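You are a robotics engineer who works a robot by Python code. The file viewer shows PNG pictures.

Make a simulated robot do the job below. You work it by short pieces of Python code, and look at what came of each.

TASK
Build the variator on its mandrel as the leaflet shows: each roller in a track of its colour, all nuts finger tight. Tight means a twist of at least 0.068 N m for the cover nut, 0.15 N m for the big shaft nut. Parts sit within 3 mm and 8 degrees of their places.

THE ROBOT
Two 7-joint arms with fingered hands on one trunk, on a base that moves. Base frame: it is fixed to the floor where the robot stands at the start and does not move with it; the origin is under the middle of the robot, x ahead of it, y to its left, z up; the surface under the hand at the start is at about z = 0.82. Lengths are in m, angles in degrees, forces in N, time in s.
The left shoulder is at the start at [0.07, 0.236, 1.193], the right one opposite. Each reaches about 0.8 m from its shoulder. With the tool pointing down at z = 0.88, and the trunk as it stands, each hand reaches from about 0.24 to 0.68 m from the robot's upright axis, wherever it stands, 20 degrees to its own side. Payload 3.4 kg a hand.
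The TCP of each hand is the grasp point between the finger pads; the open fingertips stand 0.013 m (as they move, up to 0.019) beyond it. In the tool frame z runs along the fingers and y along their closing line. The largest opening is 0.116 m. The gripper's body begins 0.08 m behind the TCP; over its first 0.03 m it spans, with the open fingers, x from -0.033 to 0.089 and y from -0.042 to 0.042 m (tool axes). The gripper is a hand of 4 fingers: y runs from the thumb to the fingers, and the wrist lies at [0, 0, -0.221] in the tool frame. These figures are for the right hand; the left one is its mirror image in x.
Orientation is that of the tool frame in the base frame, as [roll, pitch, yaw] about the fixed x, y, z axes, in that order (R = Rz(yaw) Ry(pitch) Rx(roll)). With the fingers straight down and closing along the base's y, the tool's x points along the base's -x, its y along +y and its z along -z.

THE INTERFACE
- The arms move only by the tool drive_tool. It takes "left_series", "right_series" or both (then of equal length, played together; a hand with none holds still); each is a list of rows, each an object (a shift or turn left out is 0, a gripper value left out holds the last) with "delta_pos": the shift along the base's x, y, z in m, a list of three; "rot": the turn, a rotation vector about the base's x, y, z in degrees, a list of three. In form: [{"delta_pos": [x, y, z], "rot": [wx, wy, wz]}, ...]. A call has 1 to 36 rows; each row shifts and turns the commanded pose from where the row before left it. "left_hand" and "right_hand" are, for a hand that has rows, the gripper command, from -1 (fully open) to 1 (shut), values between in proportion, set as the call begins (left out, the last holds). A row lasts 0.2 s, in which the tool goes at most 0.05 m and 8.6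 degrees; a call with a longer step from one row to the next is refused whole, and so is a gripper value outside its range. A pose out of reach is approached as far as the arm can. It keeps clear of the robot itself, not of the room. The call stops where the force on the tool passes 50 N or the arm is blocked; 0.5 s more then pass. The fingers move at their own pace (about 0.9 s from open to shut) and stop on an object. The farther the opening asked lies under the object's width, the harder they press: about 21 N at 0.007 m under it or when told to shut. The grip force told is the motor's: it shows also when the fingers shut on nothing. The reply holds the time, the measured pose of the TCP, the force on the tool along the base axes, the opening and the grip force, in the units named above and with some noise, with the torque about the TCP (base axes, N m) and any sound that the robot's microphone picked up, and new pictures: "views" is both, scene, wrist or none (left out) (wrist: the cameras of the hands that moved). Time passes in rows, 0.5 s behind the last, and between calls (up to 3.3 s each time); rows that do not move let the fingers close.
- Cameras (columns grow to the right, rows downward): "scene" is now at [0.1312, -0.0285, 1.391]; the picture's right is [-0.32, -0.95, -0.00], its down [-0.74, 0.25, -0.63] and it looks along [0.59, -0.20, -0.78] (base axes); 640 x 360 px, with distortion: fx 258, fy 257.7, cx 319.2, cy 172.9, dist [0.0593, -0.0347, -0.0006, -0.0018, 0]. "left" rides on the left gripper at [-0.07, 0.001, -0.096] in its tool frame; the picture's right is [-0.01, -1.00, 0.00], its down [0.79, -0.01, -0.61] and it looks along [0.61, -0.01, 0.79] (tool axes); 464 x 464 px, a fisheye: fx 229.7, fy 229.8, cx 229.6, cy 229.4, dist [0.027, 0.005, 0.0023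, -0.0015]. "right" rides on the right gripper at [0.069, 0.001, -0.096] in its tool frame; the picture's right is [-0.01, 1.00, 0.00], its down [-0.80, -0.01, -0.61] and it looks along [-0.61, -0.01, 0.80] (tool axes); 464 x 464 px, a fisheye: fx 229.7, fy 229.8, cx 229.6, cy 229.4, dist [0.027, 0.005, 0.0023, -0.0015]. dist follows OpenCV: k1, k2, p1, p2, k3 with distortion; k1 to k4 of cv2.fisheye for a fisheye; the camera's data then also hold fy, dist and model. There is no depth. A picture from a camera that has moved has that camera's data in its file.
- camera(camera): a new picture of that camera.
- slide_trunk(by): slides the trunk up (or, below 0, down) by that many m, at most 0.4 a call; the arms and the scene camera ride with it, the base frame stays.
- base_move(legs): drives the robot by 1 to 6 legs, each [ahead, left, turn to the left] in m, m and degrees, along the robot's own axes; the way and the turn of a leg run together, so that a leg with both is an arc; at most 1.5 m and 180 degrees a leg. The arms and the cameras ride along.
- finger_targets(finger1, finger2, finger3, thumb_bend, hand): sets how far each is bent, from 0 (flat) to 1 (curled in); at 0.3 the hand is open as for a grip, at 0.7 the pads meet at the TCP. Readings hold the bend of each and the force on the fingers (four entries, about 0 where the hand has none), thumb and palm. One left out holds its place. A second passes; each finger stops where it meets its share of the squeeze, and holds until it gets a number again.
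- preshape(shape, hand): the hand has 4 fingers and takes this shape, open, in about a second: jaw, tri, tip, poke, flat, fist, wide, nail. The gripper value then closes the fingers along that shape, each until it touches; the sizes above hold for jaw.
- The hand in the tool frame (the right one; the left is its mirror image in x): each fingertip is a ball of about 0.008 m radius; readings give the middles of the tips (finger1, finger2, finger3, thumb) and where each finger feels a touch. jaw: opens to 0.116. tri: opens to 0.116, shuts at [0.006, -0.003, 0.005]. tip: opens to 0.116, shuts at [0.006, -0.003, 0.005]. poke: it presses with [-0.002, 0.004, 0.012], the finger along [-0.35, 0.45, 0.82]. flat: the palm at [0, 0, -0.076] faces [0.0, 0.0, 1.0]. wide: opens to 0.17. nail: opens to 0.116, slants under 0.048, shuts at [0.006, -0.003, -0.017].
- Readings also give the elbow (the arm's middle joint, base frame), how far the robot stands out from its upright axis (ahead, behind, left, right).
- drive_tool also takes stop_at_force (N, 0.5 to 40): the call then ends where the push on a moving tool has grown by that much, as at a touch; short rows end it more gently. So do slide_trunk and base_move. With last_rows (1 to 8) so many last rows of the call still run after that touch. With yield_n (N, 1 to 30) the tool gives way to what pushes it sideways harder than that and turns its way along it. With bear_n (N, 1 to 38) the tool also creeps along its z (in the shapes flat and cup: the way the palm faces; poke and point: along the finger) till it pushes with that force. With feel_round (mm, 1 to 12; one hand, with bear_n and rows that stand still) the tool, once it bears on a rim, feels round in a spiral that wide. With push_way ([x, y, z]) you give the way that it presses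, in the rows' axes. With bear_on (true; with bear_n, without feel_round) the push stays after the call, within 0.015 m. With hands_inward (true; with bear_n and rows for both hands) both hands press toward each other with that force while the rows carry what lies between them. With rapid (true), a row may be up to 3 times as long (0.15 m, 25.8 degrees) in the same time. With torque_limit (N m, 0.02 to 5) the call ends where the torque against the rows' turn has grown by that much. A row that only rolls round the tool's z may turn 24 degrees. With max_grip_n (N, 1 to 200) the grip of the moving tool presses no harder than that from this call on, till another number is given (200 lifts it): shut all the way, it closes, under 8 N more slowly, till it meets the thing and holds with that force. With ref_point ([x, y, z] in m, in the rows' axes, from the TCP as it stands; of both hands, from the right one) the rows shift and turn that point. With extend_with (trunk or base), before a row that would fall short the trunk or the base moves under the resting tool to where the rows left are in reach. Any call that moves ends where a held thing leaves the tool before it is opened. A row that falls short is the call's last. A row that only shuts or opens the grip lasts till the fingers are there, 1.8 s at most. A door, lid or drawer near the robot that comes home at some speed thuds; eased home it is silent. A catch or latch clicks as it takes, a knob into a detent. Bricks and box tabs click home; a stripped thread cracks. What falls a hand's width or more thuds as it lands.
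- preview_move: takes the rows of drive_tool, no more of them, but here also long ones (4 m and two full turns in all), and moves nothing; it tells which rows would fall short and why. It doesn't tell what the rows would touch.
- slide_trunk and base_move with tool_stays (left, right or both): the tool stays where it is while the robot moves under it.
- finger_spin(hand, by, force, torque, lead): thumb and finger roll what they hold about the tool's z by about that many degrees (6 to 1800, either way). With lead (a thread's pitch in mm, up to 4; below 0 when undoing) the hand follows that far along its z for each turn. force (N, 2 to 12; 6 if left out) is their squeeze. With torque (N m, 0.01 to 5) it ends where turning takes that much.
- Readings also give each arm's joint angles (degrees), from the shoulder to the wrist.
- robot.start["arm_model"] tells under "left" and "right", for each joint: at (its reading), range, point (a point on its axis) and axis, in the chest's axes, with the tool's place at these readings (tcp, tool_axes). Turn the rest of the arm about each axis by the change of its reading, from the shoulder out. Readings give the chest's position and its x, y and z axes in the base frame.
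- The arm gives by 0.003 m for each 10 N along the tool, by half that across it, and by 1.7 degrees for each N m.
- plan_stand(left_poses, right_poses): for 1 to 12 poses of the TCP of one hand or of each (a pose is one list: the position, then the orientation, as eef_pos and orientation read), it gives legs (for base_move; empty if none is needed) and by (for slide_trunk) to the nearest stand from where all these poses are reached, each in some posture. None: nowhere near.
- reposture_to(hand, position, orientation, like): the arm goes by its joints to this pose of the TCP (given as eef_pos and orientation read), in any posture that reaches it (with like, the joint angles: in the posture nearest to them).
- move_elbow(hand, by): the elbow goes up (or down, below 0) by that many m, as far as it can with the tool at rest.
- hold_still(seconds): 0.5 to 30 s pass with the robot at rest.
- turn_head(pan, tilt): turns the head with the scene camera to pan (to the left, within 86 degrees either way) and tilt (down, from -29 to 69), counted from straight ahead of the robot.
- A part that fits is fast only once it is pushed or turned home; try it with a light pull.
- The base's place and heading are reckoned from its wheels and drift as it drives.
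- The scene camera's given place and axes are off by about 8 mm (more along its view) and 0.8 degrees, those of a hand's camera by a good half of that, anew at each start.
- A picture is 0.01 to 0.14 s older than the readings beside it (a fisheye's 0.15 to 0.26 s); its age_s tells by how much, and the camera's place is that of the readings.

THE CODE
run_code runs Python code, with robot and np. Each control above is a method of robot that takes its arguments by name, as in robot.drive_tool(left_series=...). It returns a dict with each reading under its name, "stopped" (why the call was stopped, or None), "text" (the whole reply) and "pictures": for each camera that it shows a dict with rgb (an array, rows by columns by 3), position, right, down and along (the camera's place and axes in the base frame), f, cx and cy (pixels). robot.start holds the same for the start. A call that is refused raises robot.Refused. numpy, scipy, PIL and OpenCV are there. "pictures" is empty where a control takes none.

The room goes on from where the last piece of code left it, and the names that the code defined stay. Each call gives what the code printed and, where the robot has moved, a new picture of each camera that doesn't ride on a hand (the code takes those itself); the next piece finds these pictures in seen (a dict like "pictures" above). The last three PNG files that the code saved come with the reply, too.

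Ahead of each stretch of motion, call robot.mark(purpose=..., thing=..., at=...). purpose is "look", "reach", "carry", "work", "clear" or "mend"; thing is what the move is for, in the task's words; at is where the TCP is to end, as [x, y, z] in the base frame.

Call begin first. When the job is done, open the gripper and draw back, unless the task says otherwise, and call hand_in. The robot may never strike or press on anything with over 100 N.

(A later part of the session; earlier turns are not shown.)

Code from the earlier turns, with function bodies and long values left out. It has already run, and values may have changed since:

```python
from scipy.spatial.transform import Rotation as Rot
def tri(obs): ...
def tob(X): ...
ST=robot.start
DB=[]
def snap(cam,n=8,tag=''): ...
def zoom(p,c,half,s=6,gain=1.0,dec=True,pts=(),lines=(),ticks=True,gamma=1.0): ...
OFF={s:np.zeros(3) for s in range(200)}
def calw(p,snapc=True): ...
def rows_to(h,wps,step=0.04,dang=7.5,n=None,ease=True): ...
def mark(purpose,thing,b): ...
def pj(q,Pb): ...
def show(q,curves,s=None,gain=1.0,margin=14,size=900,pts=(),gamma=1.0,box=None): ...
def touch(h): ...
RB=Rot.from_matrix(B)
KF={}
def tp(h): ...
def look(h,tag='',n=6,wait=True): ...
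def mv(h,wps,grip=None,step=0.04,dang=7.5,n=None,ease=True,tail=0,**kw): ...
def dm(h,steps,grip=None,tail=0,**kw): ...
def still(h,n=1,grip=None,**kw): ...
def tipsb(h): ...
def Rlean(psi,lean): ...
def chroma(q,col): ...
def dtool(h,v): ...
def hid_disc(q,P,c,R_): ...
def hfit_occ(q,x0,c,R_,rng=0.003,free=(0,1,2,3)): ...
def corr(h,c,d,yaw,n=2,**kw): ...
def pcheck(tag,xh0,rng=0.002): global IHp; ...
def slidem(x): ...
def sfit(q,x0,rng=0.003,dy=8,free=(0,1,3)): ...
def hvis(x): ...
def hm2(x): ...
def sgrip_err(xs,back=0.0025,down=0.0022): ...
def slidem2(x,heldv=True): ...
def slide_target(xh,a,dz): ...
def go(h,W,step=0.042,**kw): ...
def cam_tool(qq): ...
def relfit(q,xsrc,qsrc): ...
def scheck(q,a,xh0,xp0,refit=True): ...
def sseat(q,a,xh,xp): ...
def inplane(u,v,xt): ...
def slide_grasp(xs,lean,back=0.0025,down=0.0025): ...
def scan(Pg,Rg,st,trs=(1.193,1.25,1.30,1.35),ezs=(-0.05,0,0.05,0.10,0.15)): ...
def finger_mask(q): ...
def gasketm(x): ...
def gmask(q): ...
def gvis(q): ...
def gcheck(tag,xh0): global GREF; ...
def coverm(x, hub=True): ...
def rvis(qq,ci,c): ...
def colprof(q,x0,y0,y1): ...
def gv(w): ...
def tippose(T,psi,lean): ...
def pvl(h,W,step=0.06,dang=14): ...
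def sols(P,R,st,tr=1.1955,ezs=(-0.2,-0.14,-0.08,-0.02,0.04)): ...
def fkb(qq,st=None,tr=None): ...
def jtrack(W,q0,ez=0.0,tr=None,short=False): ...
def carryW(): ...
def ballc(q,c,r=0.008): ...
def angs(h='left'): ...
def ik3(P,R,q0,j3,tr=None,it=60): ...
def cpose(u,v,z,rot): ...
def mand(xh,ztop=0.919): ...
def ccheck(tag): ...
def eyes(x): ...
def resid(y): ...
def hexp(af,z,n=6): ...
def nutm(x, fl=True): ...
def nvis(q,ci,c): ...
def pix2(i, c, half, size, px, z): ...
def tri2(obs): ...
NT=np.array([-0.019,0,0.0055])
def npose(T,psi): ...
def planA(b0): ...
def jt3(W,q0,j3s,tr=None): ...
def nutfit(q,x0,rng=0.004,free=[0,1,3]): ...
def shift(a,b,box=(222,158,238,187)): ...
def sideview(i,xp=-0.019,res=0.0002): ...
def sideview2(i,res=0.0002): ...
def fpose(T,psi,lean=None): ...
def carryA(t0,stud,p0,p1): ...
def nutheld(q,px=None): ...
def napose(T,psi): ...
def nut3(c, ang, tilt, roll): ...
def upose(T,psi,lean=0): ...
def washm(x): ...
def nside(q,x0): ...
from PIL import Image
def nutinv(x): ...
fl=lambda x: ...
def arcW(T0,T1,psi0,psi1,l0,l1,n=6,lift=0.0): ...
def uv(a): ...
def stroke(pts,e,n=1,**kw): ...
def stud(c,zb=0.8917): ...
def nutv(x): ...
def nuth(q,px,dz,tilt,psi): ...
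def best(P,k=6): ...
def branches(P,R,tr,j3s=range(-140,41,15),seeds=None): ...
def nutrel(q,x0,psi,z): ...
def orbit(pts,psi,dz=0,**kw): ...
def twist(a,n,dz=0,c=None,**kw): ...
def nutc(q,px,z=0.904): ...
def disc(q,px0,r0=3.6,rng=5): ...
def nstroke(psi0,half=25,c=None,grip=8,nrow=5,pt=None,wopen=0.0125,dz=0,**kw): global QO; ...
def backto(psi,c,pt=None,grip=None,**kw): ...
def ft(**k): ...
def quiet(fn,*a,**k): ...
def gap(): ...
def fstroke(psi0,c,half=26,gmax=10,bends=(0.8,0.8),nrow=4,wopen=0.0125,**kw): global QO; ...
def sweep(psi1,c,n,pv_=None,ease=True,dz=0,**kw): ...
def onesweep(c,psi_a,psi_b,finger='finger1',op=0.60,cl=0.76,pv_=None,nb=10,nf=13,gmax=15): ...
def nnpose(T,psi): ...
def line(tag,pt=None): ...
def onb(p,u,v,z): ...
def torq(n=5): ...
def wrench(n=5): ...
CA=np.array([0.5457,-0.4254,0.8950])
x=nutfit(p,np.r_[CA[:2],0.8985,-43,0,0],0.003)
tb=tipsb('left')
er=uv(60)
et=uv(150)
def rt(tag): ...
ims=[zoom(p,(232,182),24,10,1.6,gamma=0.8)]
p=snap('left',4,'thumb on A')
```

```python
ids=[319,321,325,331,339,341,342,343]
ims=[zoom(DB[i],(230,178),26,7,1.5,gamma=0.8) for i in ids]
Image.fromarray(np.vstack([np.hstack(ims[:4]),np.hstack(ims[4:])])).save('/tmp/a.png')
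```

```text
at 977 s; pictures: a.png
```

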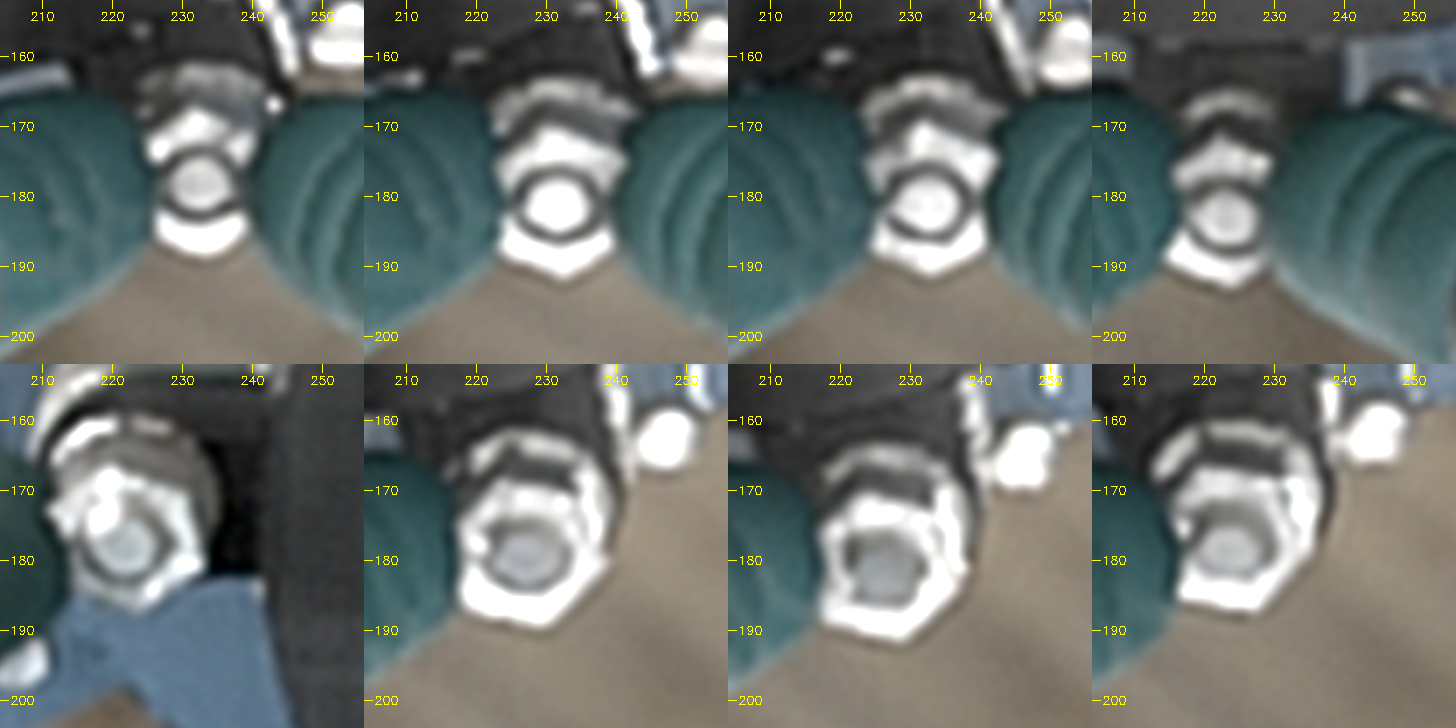

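```python
KF.clear(); p=look('left','thumb on A',16); rt('rest'); tb=tipsb('left')
x2=nutfit(p,np.r_[CA[:2],0.8985,-44,0,0],0.003)
def sil(q,c,r):
    d=np.asarray(c)-tob(q['position']); d/=np.linalg.norm(d); a=np.cross(d,[0,0,1]); a/=np.linalg.norm(a); b_=np.cross(d,a); t=np.linspace(0,2*np.pi,60)
    return c+r*(np.outer(np.cos(t),a)+np.outer(np.sin(t),b_))
im1=zoom(p,(246,178),24,14,1.1); im2=zoom(p,(246,178),24,14,1.1,lines=[pj(p,sil(p,tb[3],0.0076))]+[pj(p,c) for c in nutm(x2,False)])
Image.fromarray(np.hstack([im1,im2])).save('/tmp/a.png')
```

```text
rest t 978.4 F r 1.3 t 2.0 z 4.5 ff 0.0 0.0 g 0.0 f1 (r 2.1 t -20.5 z 0.8961) th (r 2.3 t 11.2 z 0.8977) [[-18.6, 14.6, 4.9], [-18.5, -17.1, 3.6]] None 
fit [0.5471, -0.4261, 0.8985, -69.7015, 0.0, 0.0] n 44 med px 0.43 sd [0.15, 0.15, 6.2]
at 979 s; pictures: scene, a.png
```

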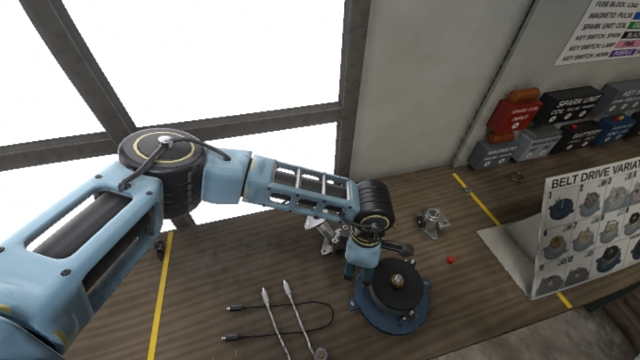

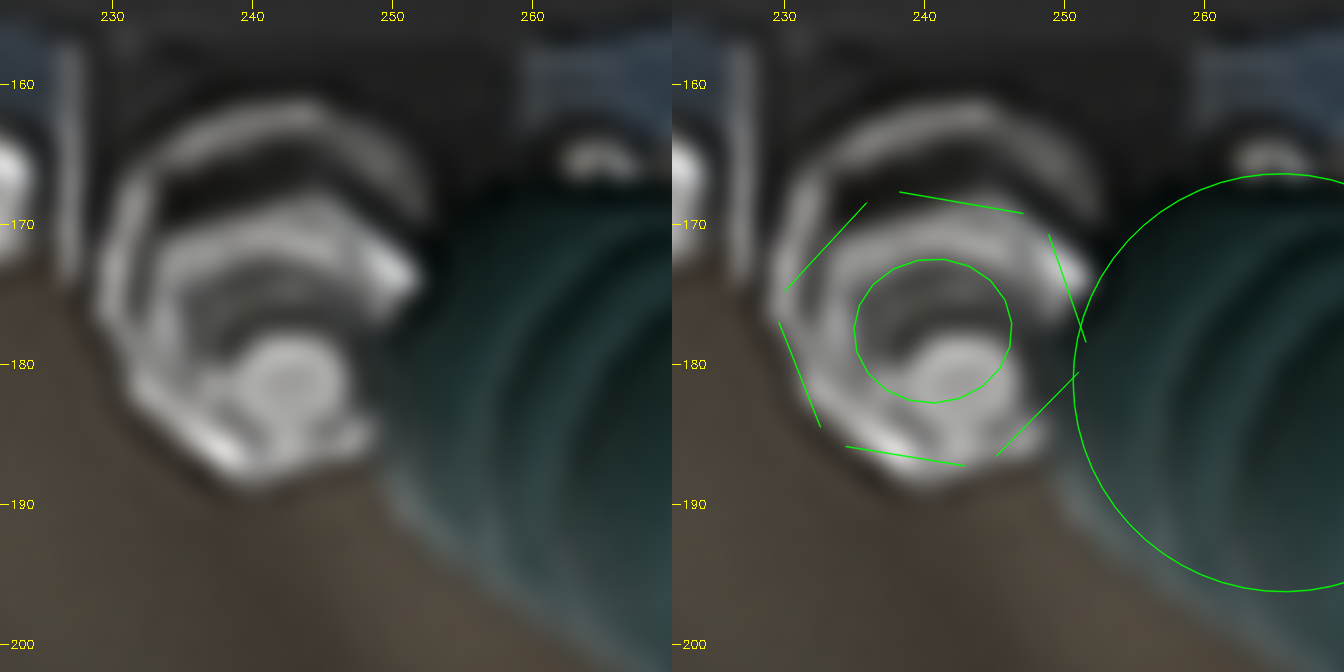

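```python
n1=uv(136)
quiet(dm,'left',[(-0.003*n1-0.0015*uv(46)+[0,0,0.0015],0,2)],tail=3); rt('push')
p=snap('left',6,'thumb on A'); Image.fromarray(zoom(p,(246,180),24,14,1.1)).save('/tmp/a.png')
```

```text
push t 980.1 F r 1.9 t 2.9 z 4.0 ff 0.1 0.0 g 0.0 f1 (r 0.6 t -21.6 z 0.8987) th (r 0.9 t 10.1 z 0.8992) [[-18.6, 14.6, 4.9], [-18.4, -17.1, 4.7]] None
at 980 s; pictures: scene, a.png
```

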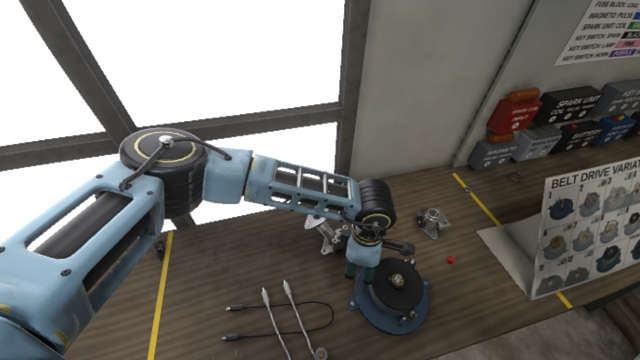

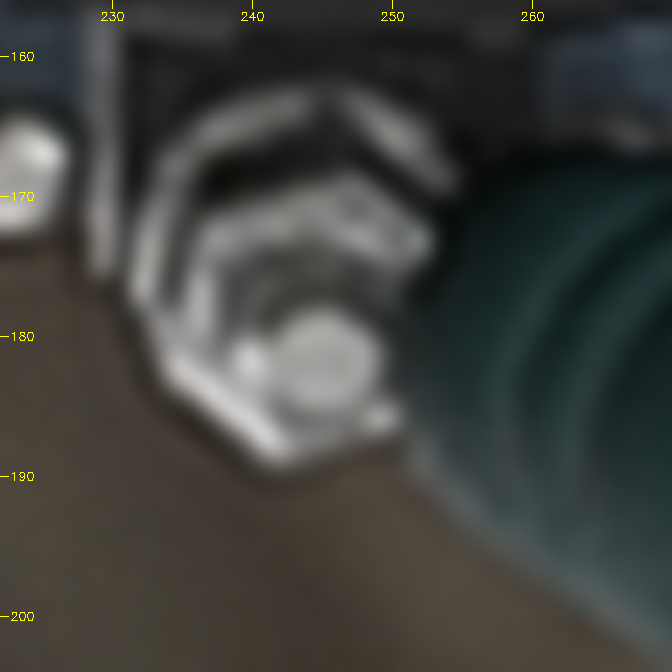

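```python
for d in DB[296:319]:
    s=d['st']
    if d['cam']!='left': continue
    R=Rot.from_rotvec([0,0,OFF[d['stand']][2]])*Rot.from_euler('xyz',s['left_orientation'],degrees=True); zz=(RB*R).apply([0,0,1])
    print(d['id'],d['tag'][:16].ljust(16),s['t'],'dir %.0f dip %.0f'%(np.degrees(np.arctan2(zz[1],zz[0])),np.degrees(np.arcsin(-zz[2]))),np.round(s['left_joint angles']).astype(int),s['chest position'][2],s['left_finger forces'],s.get('left_touch'),s['left_fingertips'][1:3],s['left_contact_force'])
```

```text
296 nutA closed deep 726.4 dir -158 dip 16 [ 48  28 -94  67 -39  75 148] 1.2635 [0.1, 6.4, 7.0, 0.0, 0.1, 0.0] [None, [0.0211, 0.0078, 0.0085], [0.0205, -0.0072, 0.0085], None] [[0.0181, 0.0111, 0.0046], [0.0191, -0.0106, 0.0051]] [0.8, -0.5, 5.9]
297 nutA lifted deep 727.7 dir -158 dip 16 [ 49  30 -94  70 -39  74 149] 1.2634 [0.1, 4.2, 4.2, 0.1, 0.1, 0.0] [None, [0.0188, 0.0047, 0.0051], [0.0192, -0.0052, 0.0048], None] [[0.0181, 0.0111, 0.0046], [0.0184, -0.0117, 0.0058]] [-0.5, 0.0, 0.0]
298 nutA carry 1     730.4 dir -153 dip 16 [ 55  37 -91  85 -36  70 160] 1.2634 [0.0, 4.2, 4.2, 0.0, 0.1, 0.0] [None, [0.0188, 0.0044, 0.0048], [0.0187, -0.0054, 0.0047], None] [[0.0181, 0.0111, 0.0046], [0.0184, -0.0117, 0.0058]] [0.0, -0.3, -0.4]
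299 nutA over stud60 733.4 dir -145 dip 16 [ 58  24 -88  66 -33  70 163] 1.2642 [0.0, 4.2, 4.3, 0.0, 0.0, 0.0] [None, [0.0192, 0.0053, 0.004], [0.0186, -0.0048, 0.0042], None] [[0.0181, 0.0111, 0.0046], [0.0184, -0.0117, 0.0058]] [0.6, 0.1, -0.3]
300 nutA low over st 734.4 dir -145 dip 16 [ 57  22 -88  62 -33  72 161] 1.2642 [0.0, 4.3, 4.2, 0.0, 0.1, 0.0] [None, [0.0185, 0.0052, 0.005], [0.0191, -0.0053, 0.0049], None] [[0.0181, 0.0111, 0.0046], [0.0184, -0.0117, 0.0058]] [-0.3, 0.1, -0.1]
301 nutA on stud60   737.8 dir -145 dip 16 [ 56  22 -88  60 -33  72 159] 1.2642 [0.0, 3.6, 2.6, 0.0, 0.0, 0.0] [None, [0.018, 0.0052, 0.0048], [0.0196, -0.0046, 0.0054], None] [[0.0181, 0.0111, 0.0046], [0.0197, -0.0095, 0.005]] [-0.9, -2.2, 1.0]
302 nutA on stud60 b 737.8 dir -145 dip 16 [ 56  22 -88  60 -33  72 159] 1.2642 [0.0, 3.6, 2.6, 0.0, 0.0, 0.0] [None, [0.018, 0.0052, 0.0048], [0.0196, -0.0046, 0.0054], None] [[0.0181, 0.0111, 0.0046], [0.0197, -0.0095, 0.005]] [-0.9, -2.2, 1.0]
304 nutA left on stu 739.3 dir -145 dip 16 [ 56  22 -88  60 -33  72 159] 1.2644 [0.0, 3.1, 4.7, 0.1, 0.0, 0.1] [None, [0.0213, 0.004, 0.0084], [0.0191, -0.0033, 0.0082], None] [[0.0188, 0.0055, 0.0031], [0.019, -0.005, 0.0028]] [4.1, 2.3, 2.4]
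305 nutA released    742.8 dir -145 dip 16 [ 57  22 -88  60 -33  72 160] 1.2635 [0.0, 0.0, 0.0, 0.0, 0.1, 0.1] None [[0.0188, 0.0176, 0.0043], [0.0192, -0.0174, 0.0048]] [0.1, 0.6, -0.1]
306 upright over nut 750.4 dir 60 dip 90 [  88   11 -108   94  -94   72 -101] 1.266 [0.1, 0.0, 0.0, 0.0, 0.1, 0.0] None [[0.0194, 0.0169, 0.004], [0.0194, -0.0169, 0.0051]] [-0.2, -0.8, -0.1]
307 tips beside nutA 752.3 dir 60 dip 90 [  86   10 -110   92  -96   70 -101] 1.266 [0.1, 0.0, 0.0, 0.0, 0.0, 0.0] None [[0.0194, 0.0169, 0.004], [0.0194, -0.0169, 0.0051]] [-0.4, -0.4, 0.0]
308 spin test        762.3 dir 13 dip 90 [  86   10 -110   92  -95   70 -122] 1.266 [4.6, 0.1, 0.0, 0.0, 4.8, 0.0] [[-0.0187, 0.0112, 0.0041], None, None, [-0.0191, -0.0002, 0.0044]] [[0.0192, 0.0069, 0.0042], [0.0185, -0.0062, 0.0035]] [0.8, 0.5, 0.0]
309 centred nutA     765.6 dir 150 dip 90 [  85   10 -109   92  -96   70 -102] 1.266 [0.1, 0.0, 0.1, 0.0, 0.6, 0.0] [None, None, None, [-0.0161, -0.0068, 0.0054]] [[0.0186, 0.0132, 0.0038], [0.0189, -0.012, 0.0042]] [0.6, 0.7, -0.4]
code502:5: RuntimeWarning: invalid value encountered in arcsin
  print(d['id'],d['tag'][:16].ljust(16),s['t'],'dir %.0f dip %.0f'%(np.degrees(np.arctan2(zz[1],zz[0])),np.degrees(np.arcsin(-zz[2]))),np.round(s['left_joint angles']).astype(int),s['chest position'][2],s['left_finger forces'],s.get('left_touch'),s['left_fingertips'][1:3],s['left_contact_force'])
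310 half stroke      767.0 dir 150 dip nan [  85   10 -109   92  -96   70 -101] 1.266 [0.4, 0.0, 0.0, 0.0, 0.1, 0.1] [[-0.0167, 0.0067, 0.0064], None, None, None] [[0.0188, 0.0143, 0.0037], [0.0191, -0.0122, 0.0052]] [0.2, 0.1, -0.5]
311 pinched on stud  768.5 dir -120 dip 90 [  85   10 -109   92  -96   70 -101] 1.266 [2.5, 0.0, 0.1, 0.1, 3.9, 0.0] [[-0.017, 0.0068, 0.0058], None, None, [-0.0169, -0.0054, 0.0062]] [[0.0198, 0.0077, 0.0042], [0.0191, -0.0062, 0.0037]] [-1.1, 0.3, 0.8]
312 twisted 20       770.1 dir 85 dip 90 [  86    9 -109   90  -95   70 -122] 1.266 [2.2, 0.1, 0.0, 0.0, 3.1, 0.0] [[-0.0174, 0.0058, 0.0053], None, None, [-0.0185, -0.0044, 0.0058]] [[0.0198, 0.0077, 0.0042], [0.0191, -0.0062, 0.0037]] [-0.8, 0.6, 0.9]
313 pinched 8N       775.1 dir 128 dip 90 [  84   10 -108   93  -97   71  -78] 1.266 [6.5, 0.0, 0.0, 0.0, 6.6, 0.1] [[-0.019, 0.0052, 0.0043], None, None, [-0.0173, -0.0046, 0.0038]] [[0.0184, 0.0058, 0.0034], [0.0195, -0.005, 0.004]] [-0.1, 0.6, -0.6]
314 twisted 45       776.9 dir -123 dip 90 [  85   10 -109   90  -95   70 -125] 1.266 [6.4, 0.0, 0.0, 0.0, 8.2, 0.0] [[-0.0193, 0.0038, 0.0045], None, None, [-0.0173, -0.0053, 0.0053]] [[0.0184, 0.0058, 0.0034], [0.0195, -0.005, 0.004]] [-0.7, 1.3, 0.5]
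315 stroke           780.9 dir 33 dip 90 [  85    9 -109   89  -95   70 -130] 1.2682 [5.3, 0.0, 0.1, 0.0, 6.3, 0.1] [[-0.0183, 0.0039, 0.0047], None, None, [-0.0189, -0.0057, 0.0049]] [[0.0189, 0.0061, 0.0042], [0.0186, -0.006, 0.0036]] [-0.8, 0.6, 0.0]
316 stroke           785.1 dir -132 dip 90 [  85    9 -109   89  -95   70 -130] 1.2676 [2.8, 0.1, 0.1, 0.0, 4.0, 0.0] [[-0.0185, 0.0005, 0.0068], None, None, [-0.0179, -0.0061, 0.0082]] [[0.019, 0.005, 0.0044], [0.0188, -0.0035, 0.005]] [0.9, -0.3, 3.6]
317 stroke           790.6 dir -146 dip 90 [  84    9 -108   89  -95   70 -130] 1.2684 [7.0, 0.0, 0.1, 0.0, 8.1, 0.0] [[-0.0184, 0.0047, 0.0062], None, None, [-0.0181, -0.0061, 0.0059]] [[0.0192, 0.0047, 0.0039], [0.0186, -0.0066, 0.0044]] [-0.2, 1.1, 0.7]
at 980 s; pictures: none, as the robot has not moved
```

```python
KF.clear(); b,R=tp('left'); c=np.r_[CA[:2],0]
W=[(b+0.006*et+[0,0,0.03],R)]
for psi,ln,z,ro in ((-60,0,0.955,0.02),(0,0,0.96,0.02),(60,0,0.96,0.02),(120,-10,0.96,0.02),(170,-35,0.96,0.02),(210,-60,0.95,0.02)): W.append((c+ro*er+[0,0,z],Rlean(psi,ln)))
W.append(fpose(c+0.012*er+[0,0,0.907],240,-74))
jt3(W,ST['left_joint angles'],[-107,-105]); print(len(rows_to('left',W,0.04,8.0)),len(rows_to('left',W,0.1,20)))
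```

```text
[87, 11, -107, 92, -93, 72, -104] m 34 e 0.000 tcp [ 0.556 -0.409  0.933] wrist [ 0.56  -0.407  1.155] elb [ 0.62 -0.12  1.25]
[90, 11, -107, 94, -91, 73, -42] m 34 e 0.000 tcp [ 0.556 -0.408  0.955] wrist [ 0.556 -0.408  1.176] elb [ 0.62 -0.12  1.26]
[91, 12, -106, 94, -90, 74, 18] m 35 e 0.000 tcp [ 0.556 -0.408  0.96 ] wrist [ 0.556 -0.408  1.181] elb [ 0.62 -0.12  1.27]
[91, 12, -106, 94, -90, 74, 78] m 35 e 0.000 tcp [ 0.556 -0.408  0.96 ] wrist [ 0.556 -0.408  1.181] elb [ 0.62 -0.12  1.26]
[89, 5, -106, 82, -81, 82, 130] m 28 e 0.000 tcp [ 0.556 -0.408  0.96 ] wrist [ 0.575 -0.442  1.178] elb [ 0.61 -0.15  1.26]
[83, 5, -106, 59, -55, 87, 154] m 18 e 0.000 tcp [ 0.556 -0.408  0.96 ] wrist [ 0.681 -0.43   1.141] elb [ 0.6  -0.15  1.23]
[74, 24, -105, 70, -30, 66, 164] m 8 e 0.000 tcp [ 0.556 -0.408  0.95 ] wrist [ 0.722 -0.312  1.061] elb [ 0.62 -0.06  1.19]
[62, 38, -105, 87, -7, 36, 148] m 24 e 0.000 tcp [ 0.551 -0.416  0.927] wrist [ 0.658 -0.231  0.988] elb [0.6  0.02 1.16]
49 21
at 980 s; pictures: none, as the robot has not moved
```

```python
W=[(b+0.006*et+[0,0,0.03],R)]
for psi,ln,z,ro in ((-60,0,0.955,0.02),(30,0,0.96,0.02),(110,-10,0.96,0.02),(162,-38,0.96,0.02),(203,-63,0.952,0.02)): W.append((c+ro*er+[0,0,z],Rlean(psi,ln)))
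W.append(fpose(c+0.012*er+[0,0,0.910],240,-74))
rows=rows_to('left',W,0.03,13); print(len(rows))
r=robot.preview_move(left_series=rows); print(r['text'][:300])
if 'every row is in reach' in r['text']:
    mark('reach','cover nut',W[-1][0])
    mv('left',W,grip=gv(0.014),step=0.03,dang=13,rapid=True,max_grip_n=200); KF.clear()
    p=look('left','laid over A',6); print(ST['left_joint angles']); tb=tipsb('left'); print(tb[[1,2]])
    x=nutfit(p,np.r_[CA[:2],0.8985,-44,0,0],0.004)
    Image.fromarray(show(p,nutm(x,False),gain=1.3,margin=40,pts=[tb[1],tb[2]])).save('/tmp/a.png')
```

```text
31
every row is in reach
left fingertips at the last pose, as now bent (base frame): [[0.437, -0.548, 0.944], [0.443, -0.54, 0.907], [0.423, -0.52, 0.907], [0.414, -0.527, 0.943]]
left t=987.0 at [ 0.5513 -0.4156  0.9296] yaw -120.0 tilt [-27.5 -47.7] F [ 0.3 -0.2  0.5] M [-0.01 -0.02  0.  ] w 0.0142 g 0.0 j [ 42  39 -77  89 -40  41 170]
  >> stops so far: 1
[41.9, 39.3, -76.8, 89.1, -40.5, 41.2, 170.1]
[[ 0.5665 -0.4228  0.9091]
 [ 0.5407 -0.4072  0.9096]]
fit [0.5462, -0.4249, 0.8985, -34.6364, 0.0, 0.0] n 50 med px 0.44 sd [0.2, 0.22, 6.2]
at 987 s; pictures: scene, a.png
```

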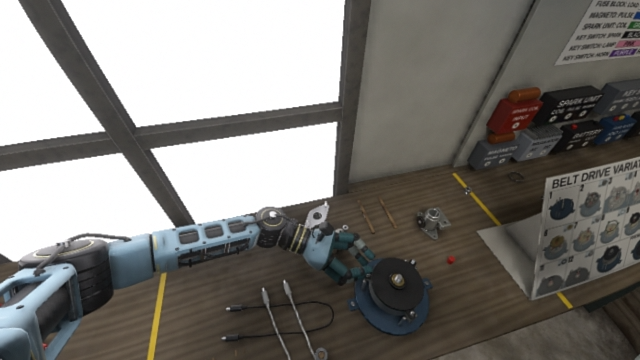

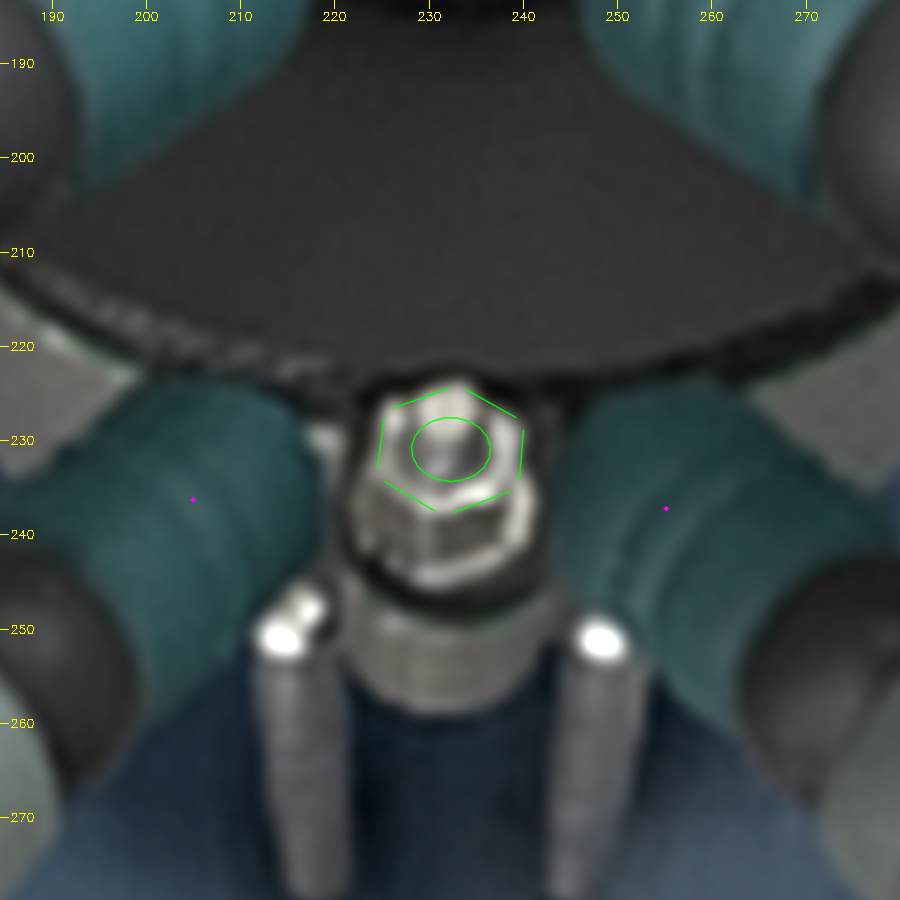

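```python
p=look('left','laid over A',20); P_LA=p
Image.fromarray(zoom(p,(232,240),26,18,1.5,gamma=0.8)).save('/tmp/a.png')
for i in (364,365,378): print(i,DB[i]['tag'])
q1=calw(DB[364]); 
# posts: left in the upright picture is on the -et side, which is on the left here as well
for a,b_ in (((209.3,155.0),(215.5,249.5)),((247.5,163.3),(249.0,250.0))):
    X,res=tri([(q1,*a),(p,*b_)]); X=tob(X); d=X-np.r_[CA[:2],0]; print('post r %.1f t %.1f z %.4f'%(d@er*1e3,d@et*1e3,X[2]),np.round(res,1).tolist())
X,res=tri([(q1,228.3,167.4),(calw(DB[365]),231.4,179.5),(p,232.4,231.0)]); print('nut top',tob(X),np.round(res,1).tolist())
print(tob(p['position']))
```

```text
364 tip over A
365 tip at A
378 A open
post r 2.5 t -12.6 z 0.8773 [[0.6, 0.1], [-0.5, 0.0]]
post r 2.4 t 12.5 z 0.8771 [[0.2, 0.0], [-0.1, 0.0]]
nut top [ 0.5463 -0.4254  0.8977] [[0.6, 0.1], [0.2, 0.1], [-0.6, 0.1]]
[ 0.5928 -0.3475  1.0223]
at 987 s; pictures: a.png
```

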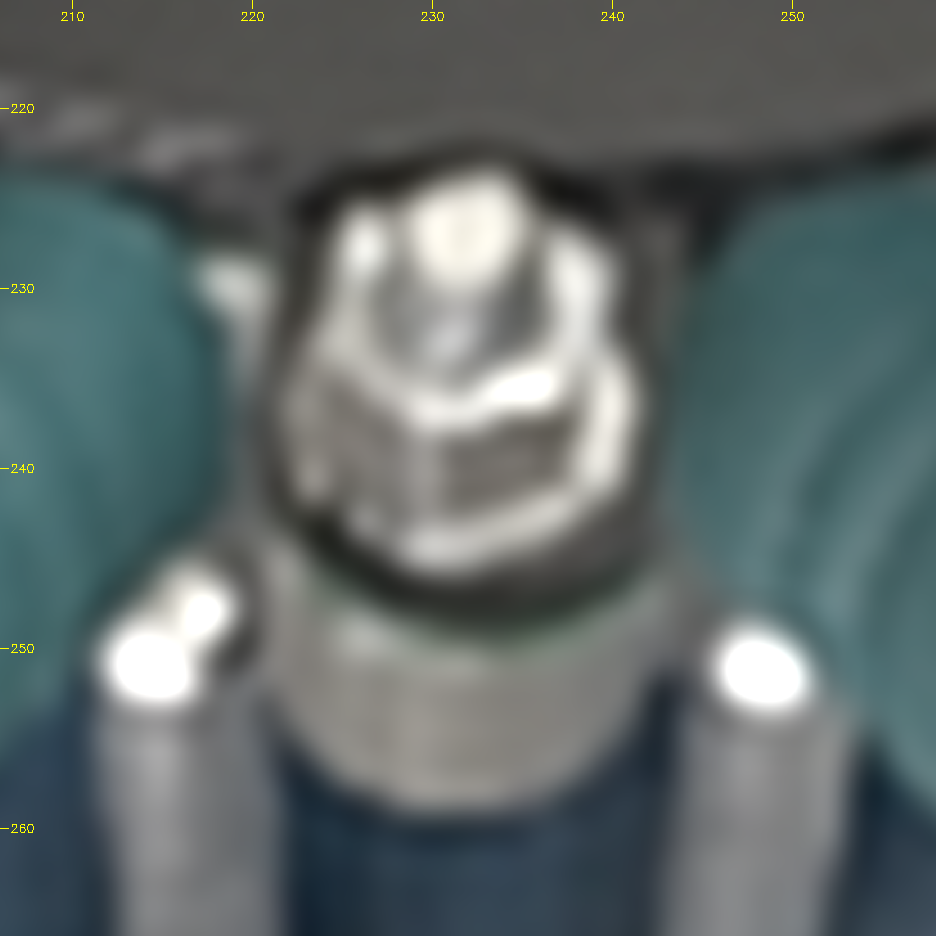

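```python
CA=np.array([0.5462,-0.4252,0.8960])
def rt2(tag,c=None,e=None):
    c=CA if c is None else c; e=60 if e is None else e; r_,t_=uv(e),uv(e+90)
    F=tob(ST['left_mean force'] if 'left_mean force' in ST else ST['left_contact_force']); M=tob(ST['left_moment']); b,R=tp('left'); tb=tipsb('left')-np.r_[c[:2],0]; Mz=M[2]-np.cross(np.r_[c[:2]-b[:2],0],F)[2]; z=(RB*R).apply([0,0,1]); ff=ST['left_finger forces']
    tc=ST.get('left_touch') or [None]*4; TC=[None if k is None else b+(RB*R).apply(k)-np.r_[c[:2],0] for k in tc]
    f=lambda v:'-' if v is None else '(%.1f %.1f %.4f)'%(v@r_*1e3,v@t_*1e3,v[2])
    print(tag,'t %.1f dir %.0f'%(ST['t'],np.degrees(np.arctan2(z[1],z[0]))),'F r %.1f t %.1f z %.1f Mz %.3f'%(F@r_,F@t_,F[2],Mz),'ff',ff[1],ff[2],'g',ST['left_gripper_force'],'f2',f(tb[1]),'f3',f(tb[2]),'touch',f(TC[1]),f(TC[2]),ST['stopped'] or ''); return Mz
W=[fpose(CA+0.006*er+[0,0,0.004],-125,-74),fpose(CA+0.001*er,-128,-74)]
quiet(go,'left',W,step=0.008); KF.clear(); p=look('left','laid at A',8); rt2('at'); print(ST['left_joint angles'])
x=nutfit(p,np.r_[CA[:2],0.8978,-43,0,0],0.002); tb=tipsb('left')
Image.fromarray(show(p,nutm(x,False),gain=1.3,margin=24,pts=[tb[1],tb[2]])).save('/tmp/a.png')
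```

```text
at t 989.2 dir -128 F r 0.0 t -0.1 z 0.1 Mz -0.010 ff 0.0 0.0 g 0.1 f2 (-3.1 -14.6 0.8948) f3 (1.7 15.1 0.8954) touch - - 
[44.0, 32.0, -77.7, 77.9, -40.1, 52.1, 166.1]
fit [0.5455, -0.4262, 0.8978, -36.8356, 0.0, 0.0] n 54 med px 0.48 sd [0.22, 0.28, 10.64]
at 989 s; pictures: scene, a.png
```

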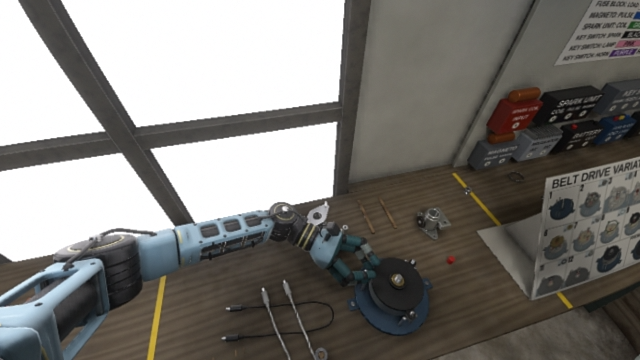

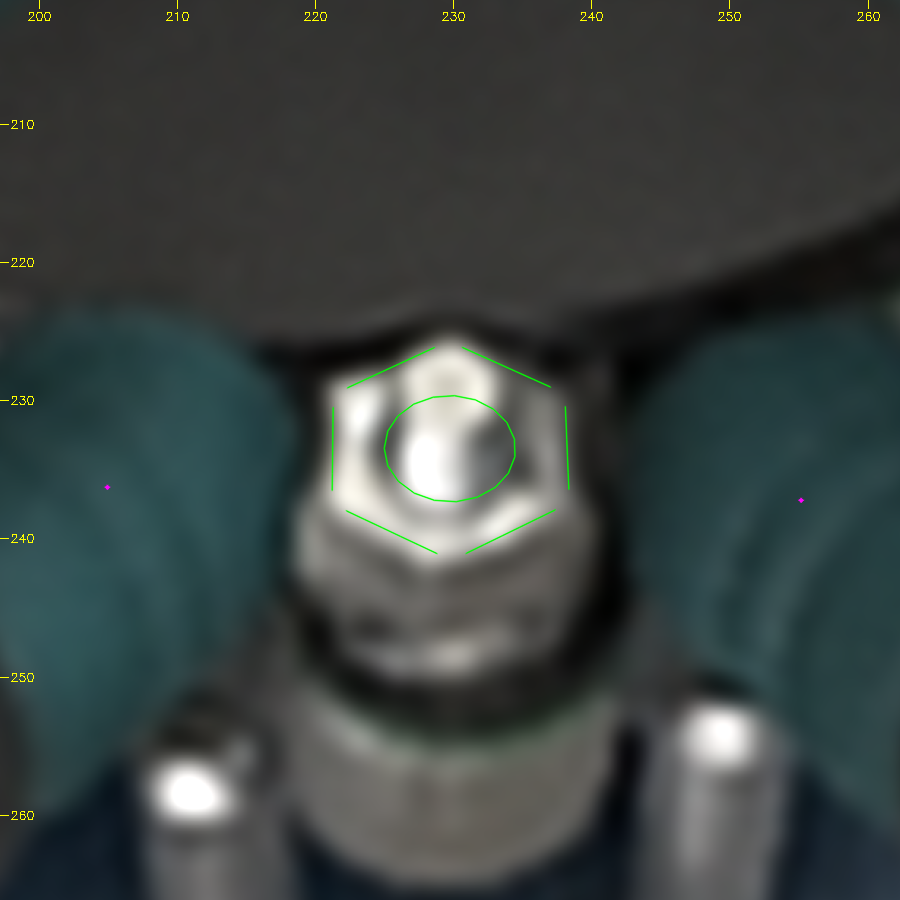

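```python
CA=np.array([0.5458,-0.4258,0.8960])
mark('work','cover nut',tp('left')[0])
quiet(dm,'left',[(-0.0006*et+0.0005*er,0,1)],1.0,tail=2,max_grip_n=5); KF.clear(); rt2('shut')
p=snap('left',4,'laid pinch A'); ims=[zoom(p,(231,236),24,10,1.3,gamma=0.8)]
Image.fromarray(np.hstack(ims)).save('/tmp/a.png')
```

```text
shut t 990.9 dir -128 F r 14.0 t 0.3 z 7.8 Mz -0.031 ff 0.0 0.0 g 4.3 f2 (9.0 -5.2 0.8974) f3 (11.9 4.7 0.8973) touch - -
at 991 s; pictures: scene, a.png
```

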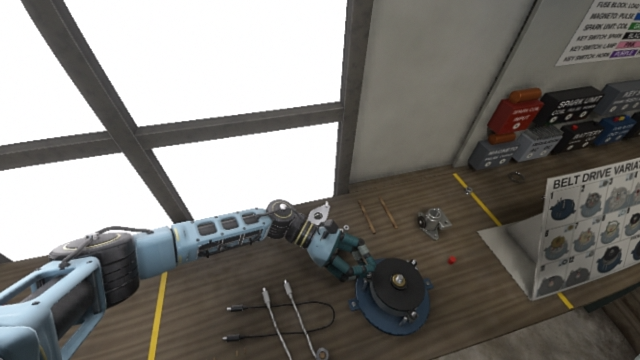

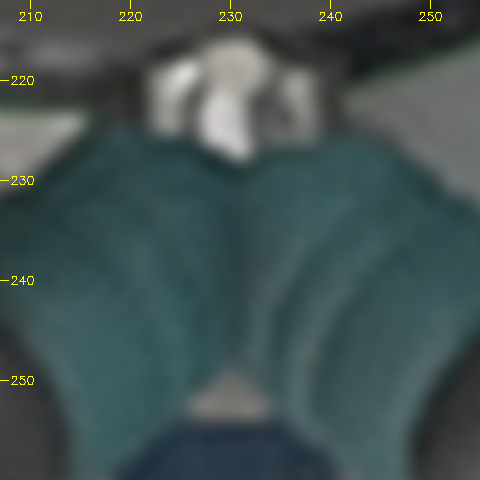

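```python
print(ST['left_finger forces'],ST['left_fingertips'],ST['left_moment'])
mark('mend','cover nut',tp('left')[0])
quiet(dm,'left',[(0.004*er+[0,0,0.003],0,2)],gv(0.014),tail=1,max_grip_n=5); KF.clear(); rt2('open')
quiet(dm,'left',[(-0.004*er,0,1)],tail=1); KF.clear(); rt2('in')
for k in range(3):
    quiet(dm,'left',[(-0.002*et*(1.5 if k==0 else 1),0,1)],tail=2); KF.clear(); rt2('t%d'%k)
    p=snap('left',4,'probe f3'); ims.append(zoom(p,(231,236),24,10,1.3,gamma=0.8))
Image.fromarray(np.hstack(ims[1:])).save('/tmp/a.png')
```

```text
[0.1, 0.0, 0.0, 0.0, 0.1, 0.0] [[-0.0192, 0.0043, 0.0037], [0.0187, 0.0054, 0.004], [0.0193, -0.0048, 0.0026], [-0.0188, -0.0056, 0.0059]] [0.24, -0.18, -0.03]
open t 992.3 dir -128 F r 0.0 t 0.0 z -0.7 Mz 0.010 ff 0.0 0.0 g 0.0 f2 (2.4 -14.0 0.8977) f3 (6.4 16.3 0.8973) touch - - 
in t 992.8 dir -128 F r -1.1 t -0.6 z -0.1 Mz 0.010 ff 0.1 0.0 g 0.1 f2 (0.2 -13.2 0.8965) f3 (4.1 17.1 0.8961) touch - - 
t0 t 993.5 dir -128 F r 0.3 t 0.6 z 0.1 Mz 0.000 ff 0.0 0.0 g 0.1 f2 (-2.7 -17.4 0.8973) f3 (1.0 12.9 0.8976) touch - - 
t1 t 994.4 dir -128 F r 1.1 t 1.3 z -0.1 Mz -0.043 ff 0.0 0.1 g 0.0 f2 (-1.2 -19.8 0.8985) f3 (3.1 11.5 0.8984) touch - - 
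t2 t 995.6 dir -128 F r 1.7 t 2.3 z 0.4 Mz -0.025 ff 0.0 0.0 g 0.1 f2 (-0.1 -21.1 0.8977) f3 (4.2 10.2 0.8976) touch - -
at 996 s; pictures: scene, a.png
```

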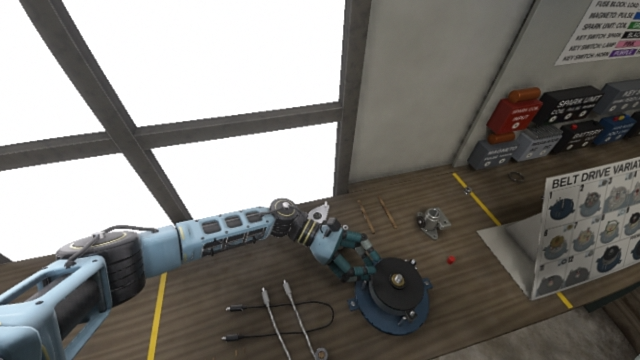

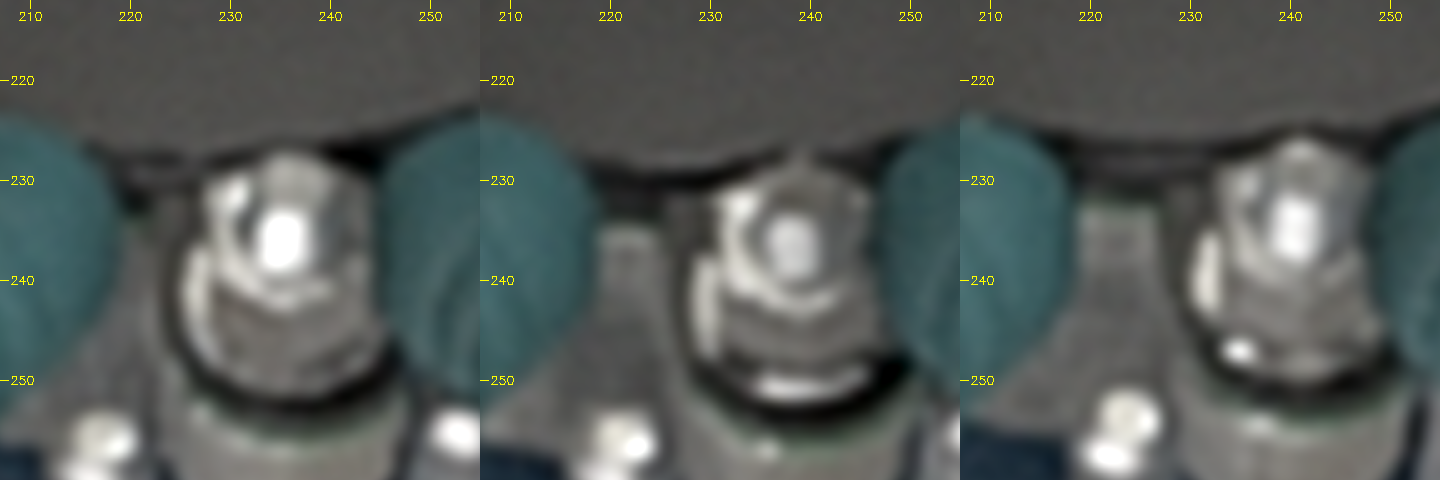

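```python
for d in DB:
    s=d['st']
    if 'left_finger forces' not in s: continue
    F=np.array(s.get('left_mean force') or s['left_contact_force'])
    if np.linalg.norm(F)>1.8 and s['left_gripper_force']<0.6 and d['cam']=='left': print(d['id'],d['tag'][:24].ljust(24),s['t'],s['left_shape'],'z',s['left_eef_pos'][2],F,s['left_finger forces'],s.get('left_touch'))
print(robot.start['text'][:1500])
```

```text
Traceback (most recent call last):
  File "code509", line 2, in <module>
    s=d['st']
      ~^^^^^^
KeyError: 'st'
at 996 s; pictures: none, as the robot has not moved
```

```python
for d in DB:
    s=d.get('st',{})
    if 'left_finger forces' not in s: continue
    F=np.array(s.get('left_mean force') or s['left_contact_force'])
    if np.linalg.norm(F)>1.8 and s['left_gripper_force']<0.6 and d['cam']=='left': print(d['id'],d['tag'][:24].ljust(24),s['t'],s['left_shape'],'z',s['left_eef_pos'][2],F,s['left_finger forces'],s.get('left_touch'))
print(ST['text'][:900])
```

```text
89                          186.3 fingers z 0.8836 [0.9  0.65 1.88] [0.1, 0.1, 0.4, 0.0, 0.1, 0.0] [None, None, [0.0153, -0.0175, 0.013], None]
216 nail down                544.4 nail z 0.8238 [ 0.71 -0.61  6.66] [1.6, 1.6, 1.2, 0.0, 2.0, 0.0] [[-0.0198, 0.0279, -0.0037], [0.0186, 0.0292, -0.0037], [0.0187, -0.0278, -0.0045], [-0.0199, -0.028, -0.0043]]
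218                          544.4 nail z 0.8238 [ 0.71 -0.61  6.66] [1.6, 1.6, 1.2, 0.0, 2.0, 0.0] [[-0.0198, 0.0279, -0.0037], [0.0186, 0.0292, -0.0037], [0.0187, -0.0278, -0.0045], [-0.0199, -0.028, -0.0043]]
219 cover nails              544.4 nail z 0.8238 [ 0.71 -0.61  6.66] [1.6, 1.6, 1.2, 0.0, 2.0, 0.0] [[-0.0198, 0.0279, -0.0037], [0.0186, 0.0292, -0.0037], [0.0187, -0.0278, -0.0045], [-0.0199, -0.028, -0.0043]]
295 tips on bench            725.0 tip z 0.8463 [-0.06  0.43  4.01] [0.0, 2.8, 2.3, 0.0, 0.1, 0.0] [None, [0.0244, 0.0152, 0.0105], [0.024, -0.0145, 0.0104], None]
326 open                     805.9 tip z 0.9046 [-1.8  0.1 -0.7] [0.0, 0.1, 0.0, 0.1, 0.4, 0.1] [None, None, None, [-0.0168, -0.007, 0.0056]]
355 nail down on cover       905.4 nail z 0.8829 [-1.09  0.13  3.52] [0.1, 0.1, 0.1, 0.0, 1.2, 0.1] [None, None, None, [-0.0184, -0.0127, -0.0092]]
368 press turn A             937.3 tip z 0.9047 [-0.5  1.7  2. ] [0.1, 0.1, 0.0, 0.1, 0.2, 0.0] None
371 A open                   941.7 tip z 0.9041 [-0.61 -0.23  2.01] [0.1, 0.0, 0.1, 0.1, 0.0, 0.0] None
377 A open                   951.5 tip z 0.9033 [-0.02 -0.89  2.82] [0.0, 0.0, 0.0, 0.1, 0.1, 0.0] None
385 thumb on A               975.0 tip z 0.9006 [-0.74  1.51  2.68] [0.1, 0.1, 0.0, 0.0, 0.0, 0.1] None
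386 thumb on A               976.3 tip z 0.8999 [-1.05  2.26  3.56] [0.1, 0.0, 0.0, 0.0, 0.0, 0.1] None
387 thumb on A               978.4 tip z 0.8999 [-0.51  2.31  4.45] [0.0, 0.0, 0.0, 0.1, 0.0, 0.0] None
388 thumb on A               980.1 tip z 0.9034 [-0.76  3.36  4.01] [0.1, 0.0, 0.0, 0.0, 0.0, 0.0] None
395 probe f3                 995.6 tip z 0.9181 [-0.42  2.81  0.44] [0.0, 0.0, 0.0, 0.1, 0.1, 0.1] None
t: 995.6
left_eef_pos: [0.4305, -0.5412, 0.9181]
left_orientation: [-179.3, 74.0, 39.7]
left_contact_force: [0.1, 2.2, 0.3]
left_mean force: [-0.42, 2.81, 0.44]
left_moment: [0.07, -0.03, -0.04]
left_width: 0.0146
left_gripper_force: 0.1
left_shape: tip
left_bend: [0.65, 0.65, 0.63, 0.65]
left_finger forces: [0.0, 0.0, 0.0, 0.1, 0.1, 0.1]
left_fingertips: [[-0.0194, 0.0149, 0.0049], [0.0191, 0.0147, 0.0052], [0.0192, -0.0169, 0.0053], [-0.0195, -0.0147, 0.0044]]
left_joint angles: [45.2, 31.4, -77.7, 76.5, -40.0, 53.0, 166.7]
left_elbow: [0.5489, -0.1293, 1.098]
right_eef_pos: [0.128, -0.7042, 1.1296]
right_orientation: [-179.7, 0.1, -172.1]
right_contact_force: [0.0, 0.8, -0.5]
right_mean force: [0.27, -0.28, 0.29]
right_moment: [-0.04, -0.05, 0.01]
right_width: 0.0099
right_gripper_force: 0.1
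right_shape: fingers
right_bend: [0.85, 0.0, 0.12, 0.56]
right_finger forces: [0.0, 0.1, 0.0,
at 996 s; pictures: none, as the robot has not moved
```

```python
mark('work','cover nut',tp('left')[0]); ims=[]
for k,d in enumerate([-0.003*et-0.004*er-[0,0,0.0012],-0.004*et-0.001*er]):
    quiet(dm,'left',[(d,0,2)],tail=2); KF.clear(); rt2('p%d'%k); print('   ',ST['left_fingertips'][2])
    p=snap('left',6,'probe f3'); ims.append(zoom(p,(246,236),22,14,1.3,gamma=0.8))
Image.fromarray(np.hstack(ims)).save('/tmp/a.png')
```

```text
p0 t 996.6 dir -128 F r 4.3 t 2.6 z 3.6 Mz 0.023 ff 0.0 0.1 g 0.1 f2 (-3.9 -23.4 0.8960) f3 (0.4 8.5 0.8957) touch - - 
    [0.0194, -0.0175, 0.0054]
p1 t 997.7 dir -128 F r 4.8 t 5.0 z 4.4 Mz -0.109 ff 0.0 0.0 g 0.1 f2 (-3.9 -27.3 0.8969) f3 (0.1 7.7 0.8973) touch - - 
    [0.0187, -0.0205, 0.006]
at 998 s; pictures: scene, a.png
```

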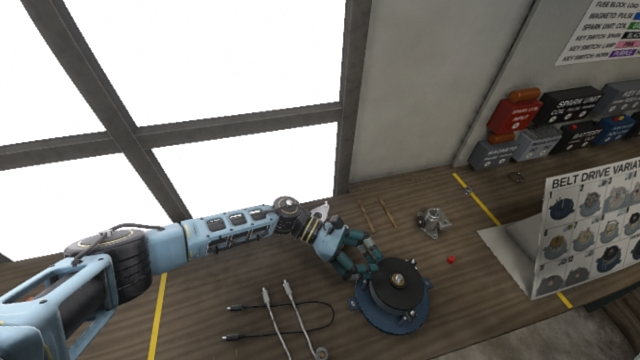

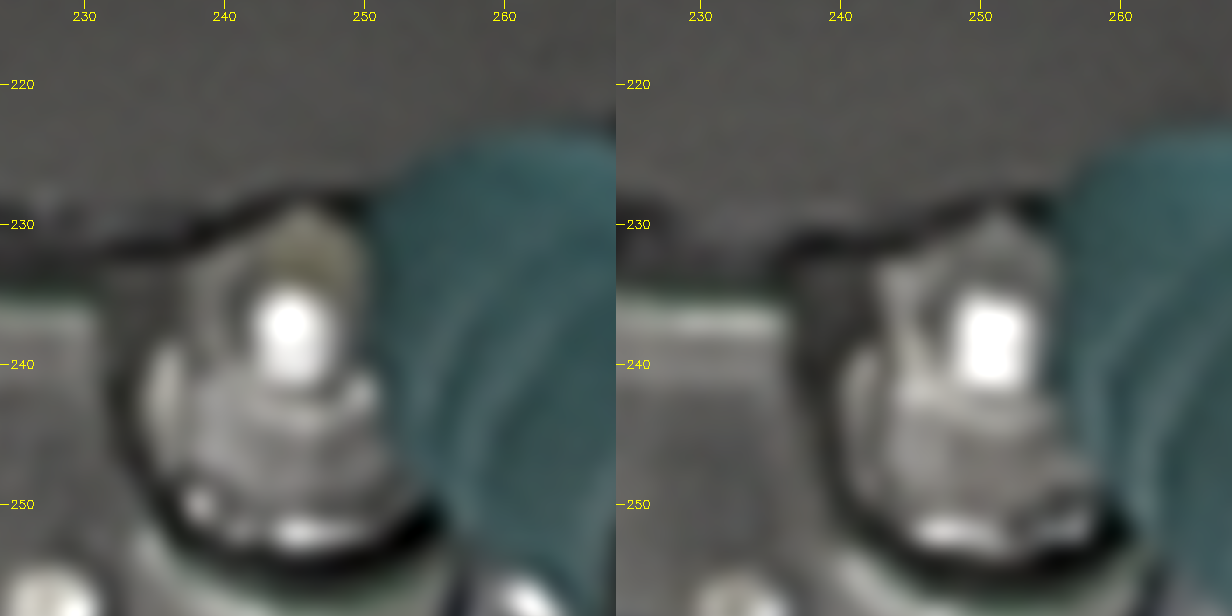

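```python
ims=ims[-1:]
for k,d in enumerate([0.005*er,0.005*er,0.006*er+0.004*et]):
    quiet(dm,'left',[(d,0,1)],tail=1); KF.clear(); rt2('s%d'%k); print('   ',ST['left_fingertips'][2],ST['left_contact_force'])
    p=snap('left',6,'swipe f3'); ims.append(zoom(p,(246,230),22,14,1.3,gamma=0.8))
Image.fromarray(np.vstack([np.hstack(ims[:2]),np.hstack(ims[2:])])).save('/tmp/a.png')
```

```text
s0 t 998.6 dir -128 F r 7.6 t 2.8 z 3.6 Mz 0.036 ff 0.1 1.1 g 0.0 f2 (3.8 -29.0 0.8962) f3 (8.5 4.3 0.8969) touch - (0.2 5.0 0.8948) 
    [0.0186, -0.019, 0.0051] [3.3, 7.4, 3.6]
s1 t 999.8 dir -128 F r 4.6 t 1.5 z 1.9 Mz 0.027 ff 0.0 0.0 g 0.0 f2 (6.7 -28.5 0.8968) f3 (11.4 2.6 0.8971) touch - - 
    [0.019, -0.0167, 0.0049] [2.2, 4.3, 1.9]
s2 t 1001.2 dir -128 F r 0.3 t -0.4 z -0.2 Mz -0.001 ff 0.0 0.0 g 0.1 f2 (8.9 -25.5 0.8961) f3 (14.4 4.1 0.8961) touch - - 
    [0.0195, -0.0154, 0.0039] [0.5, -0.1, -0.2]
at 1001 s; pictures: scene, a.png
```

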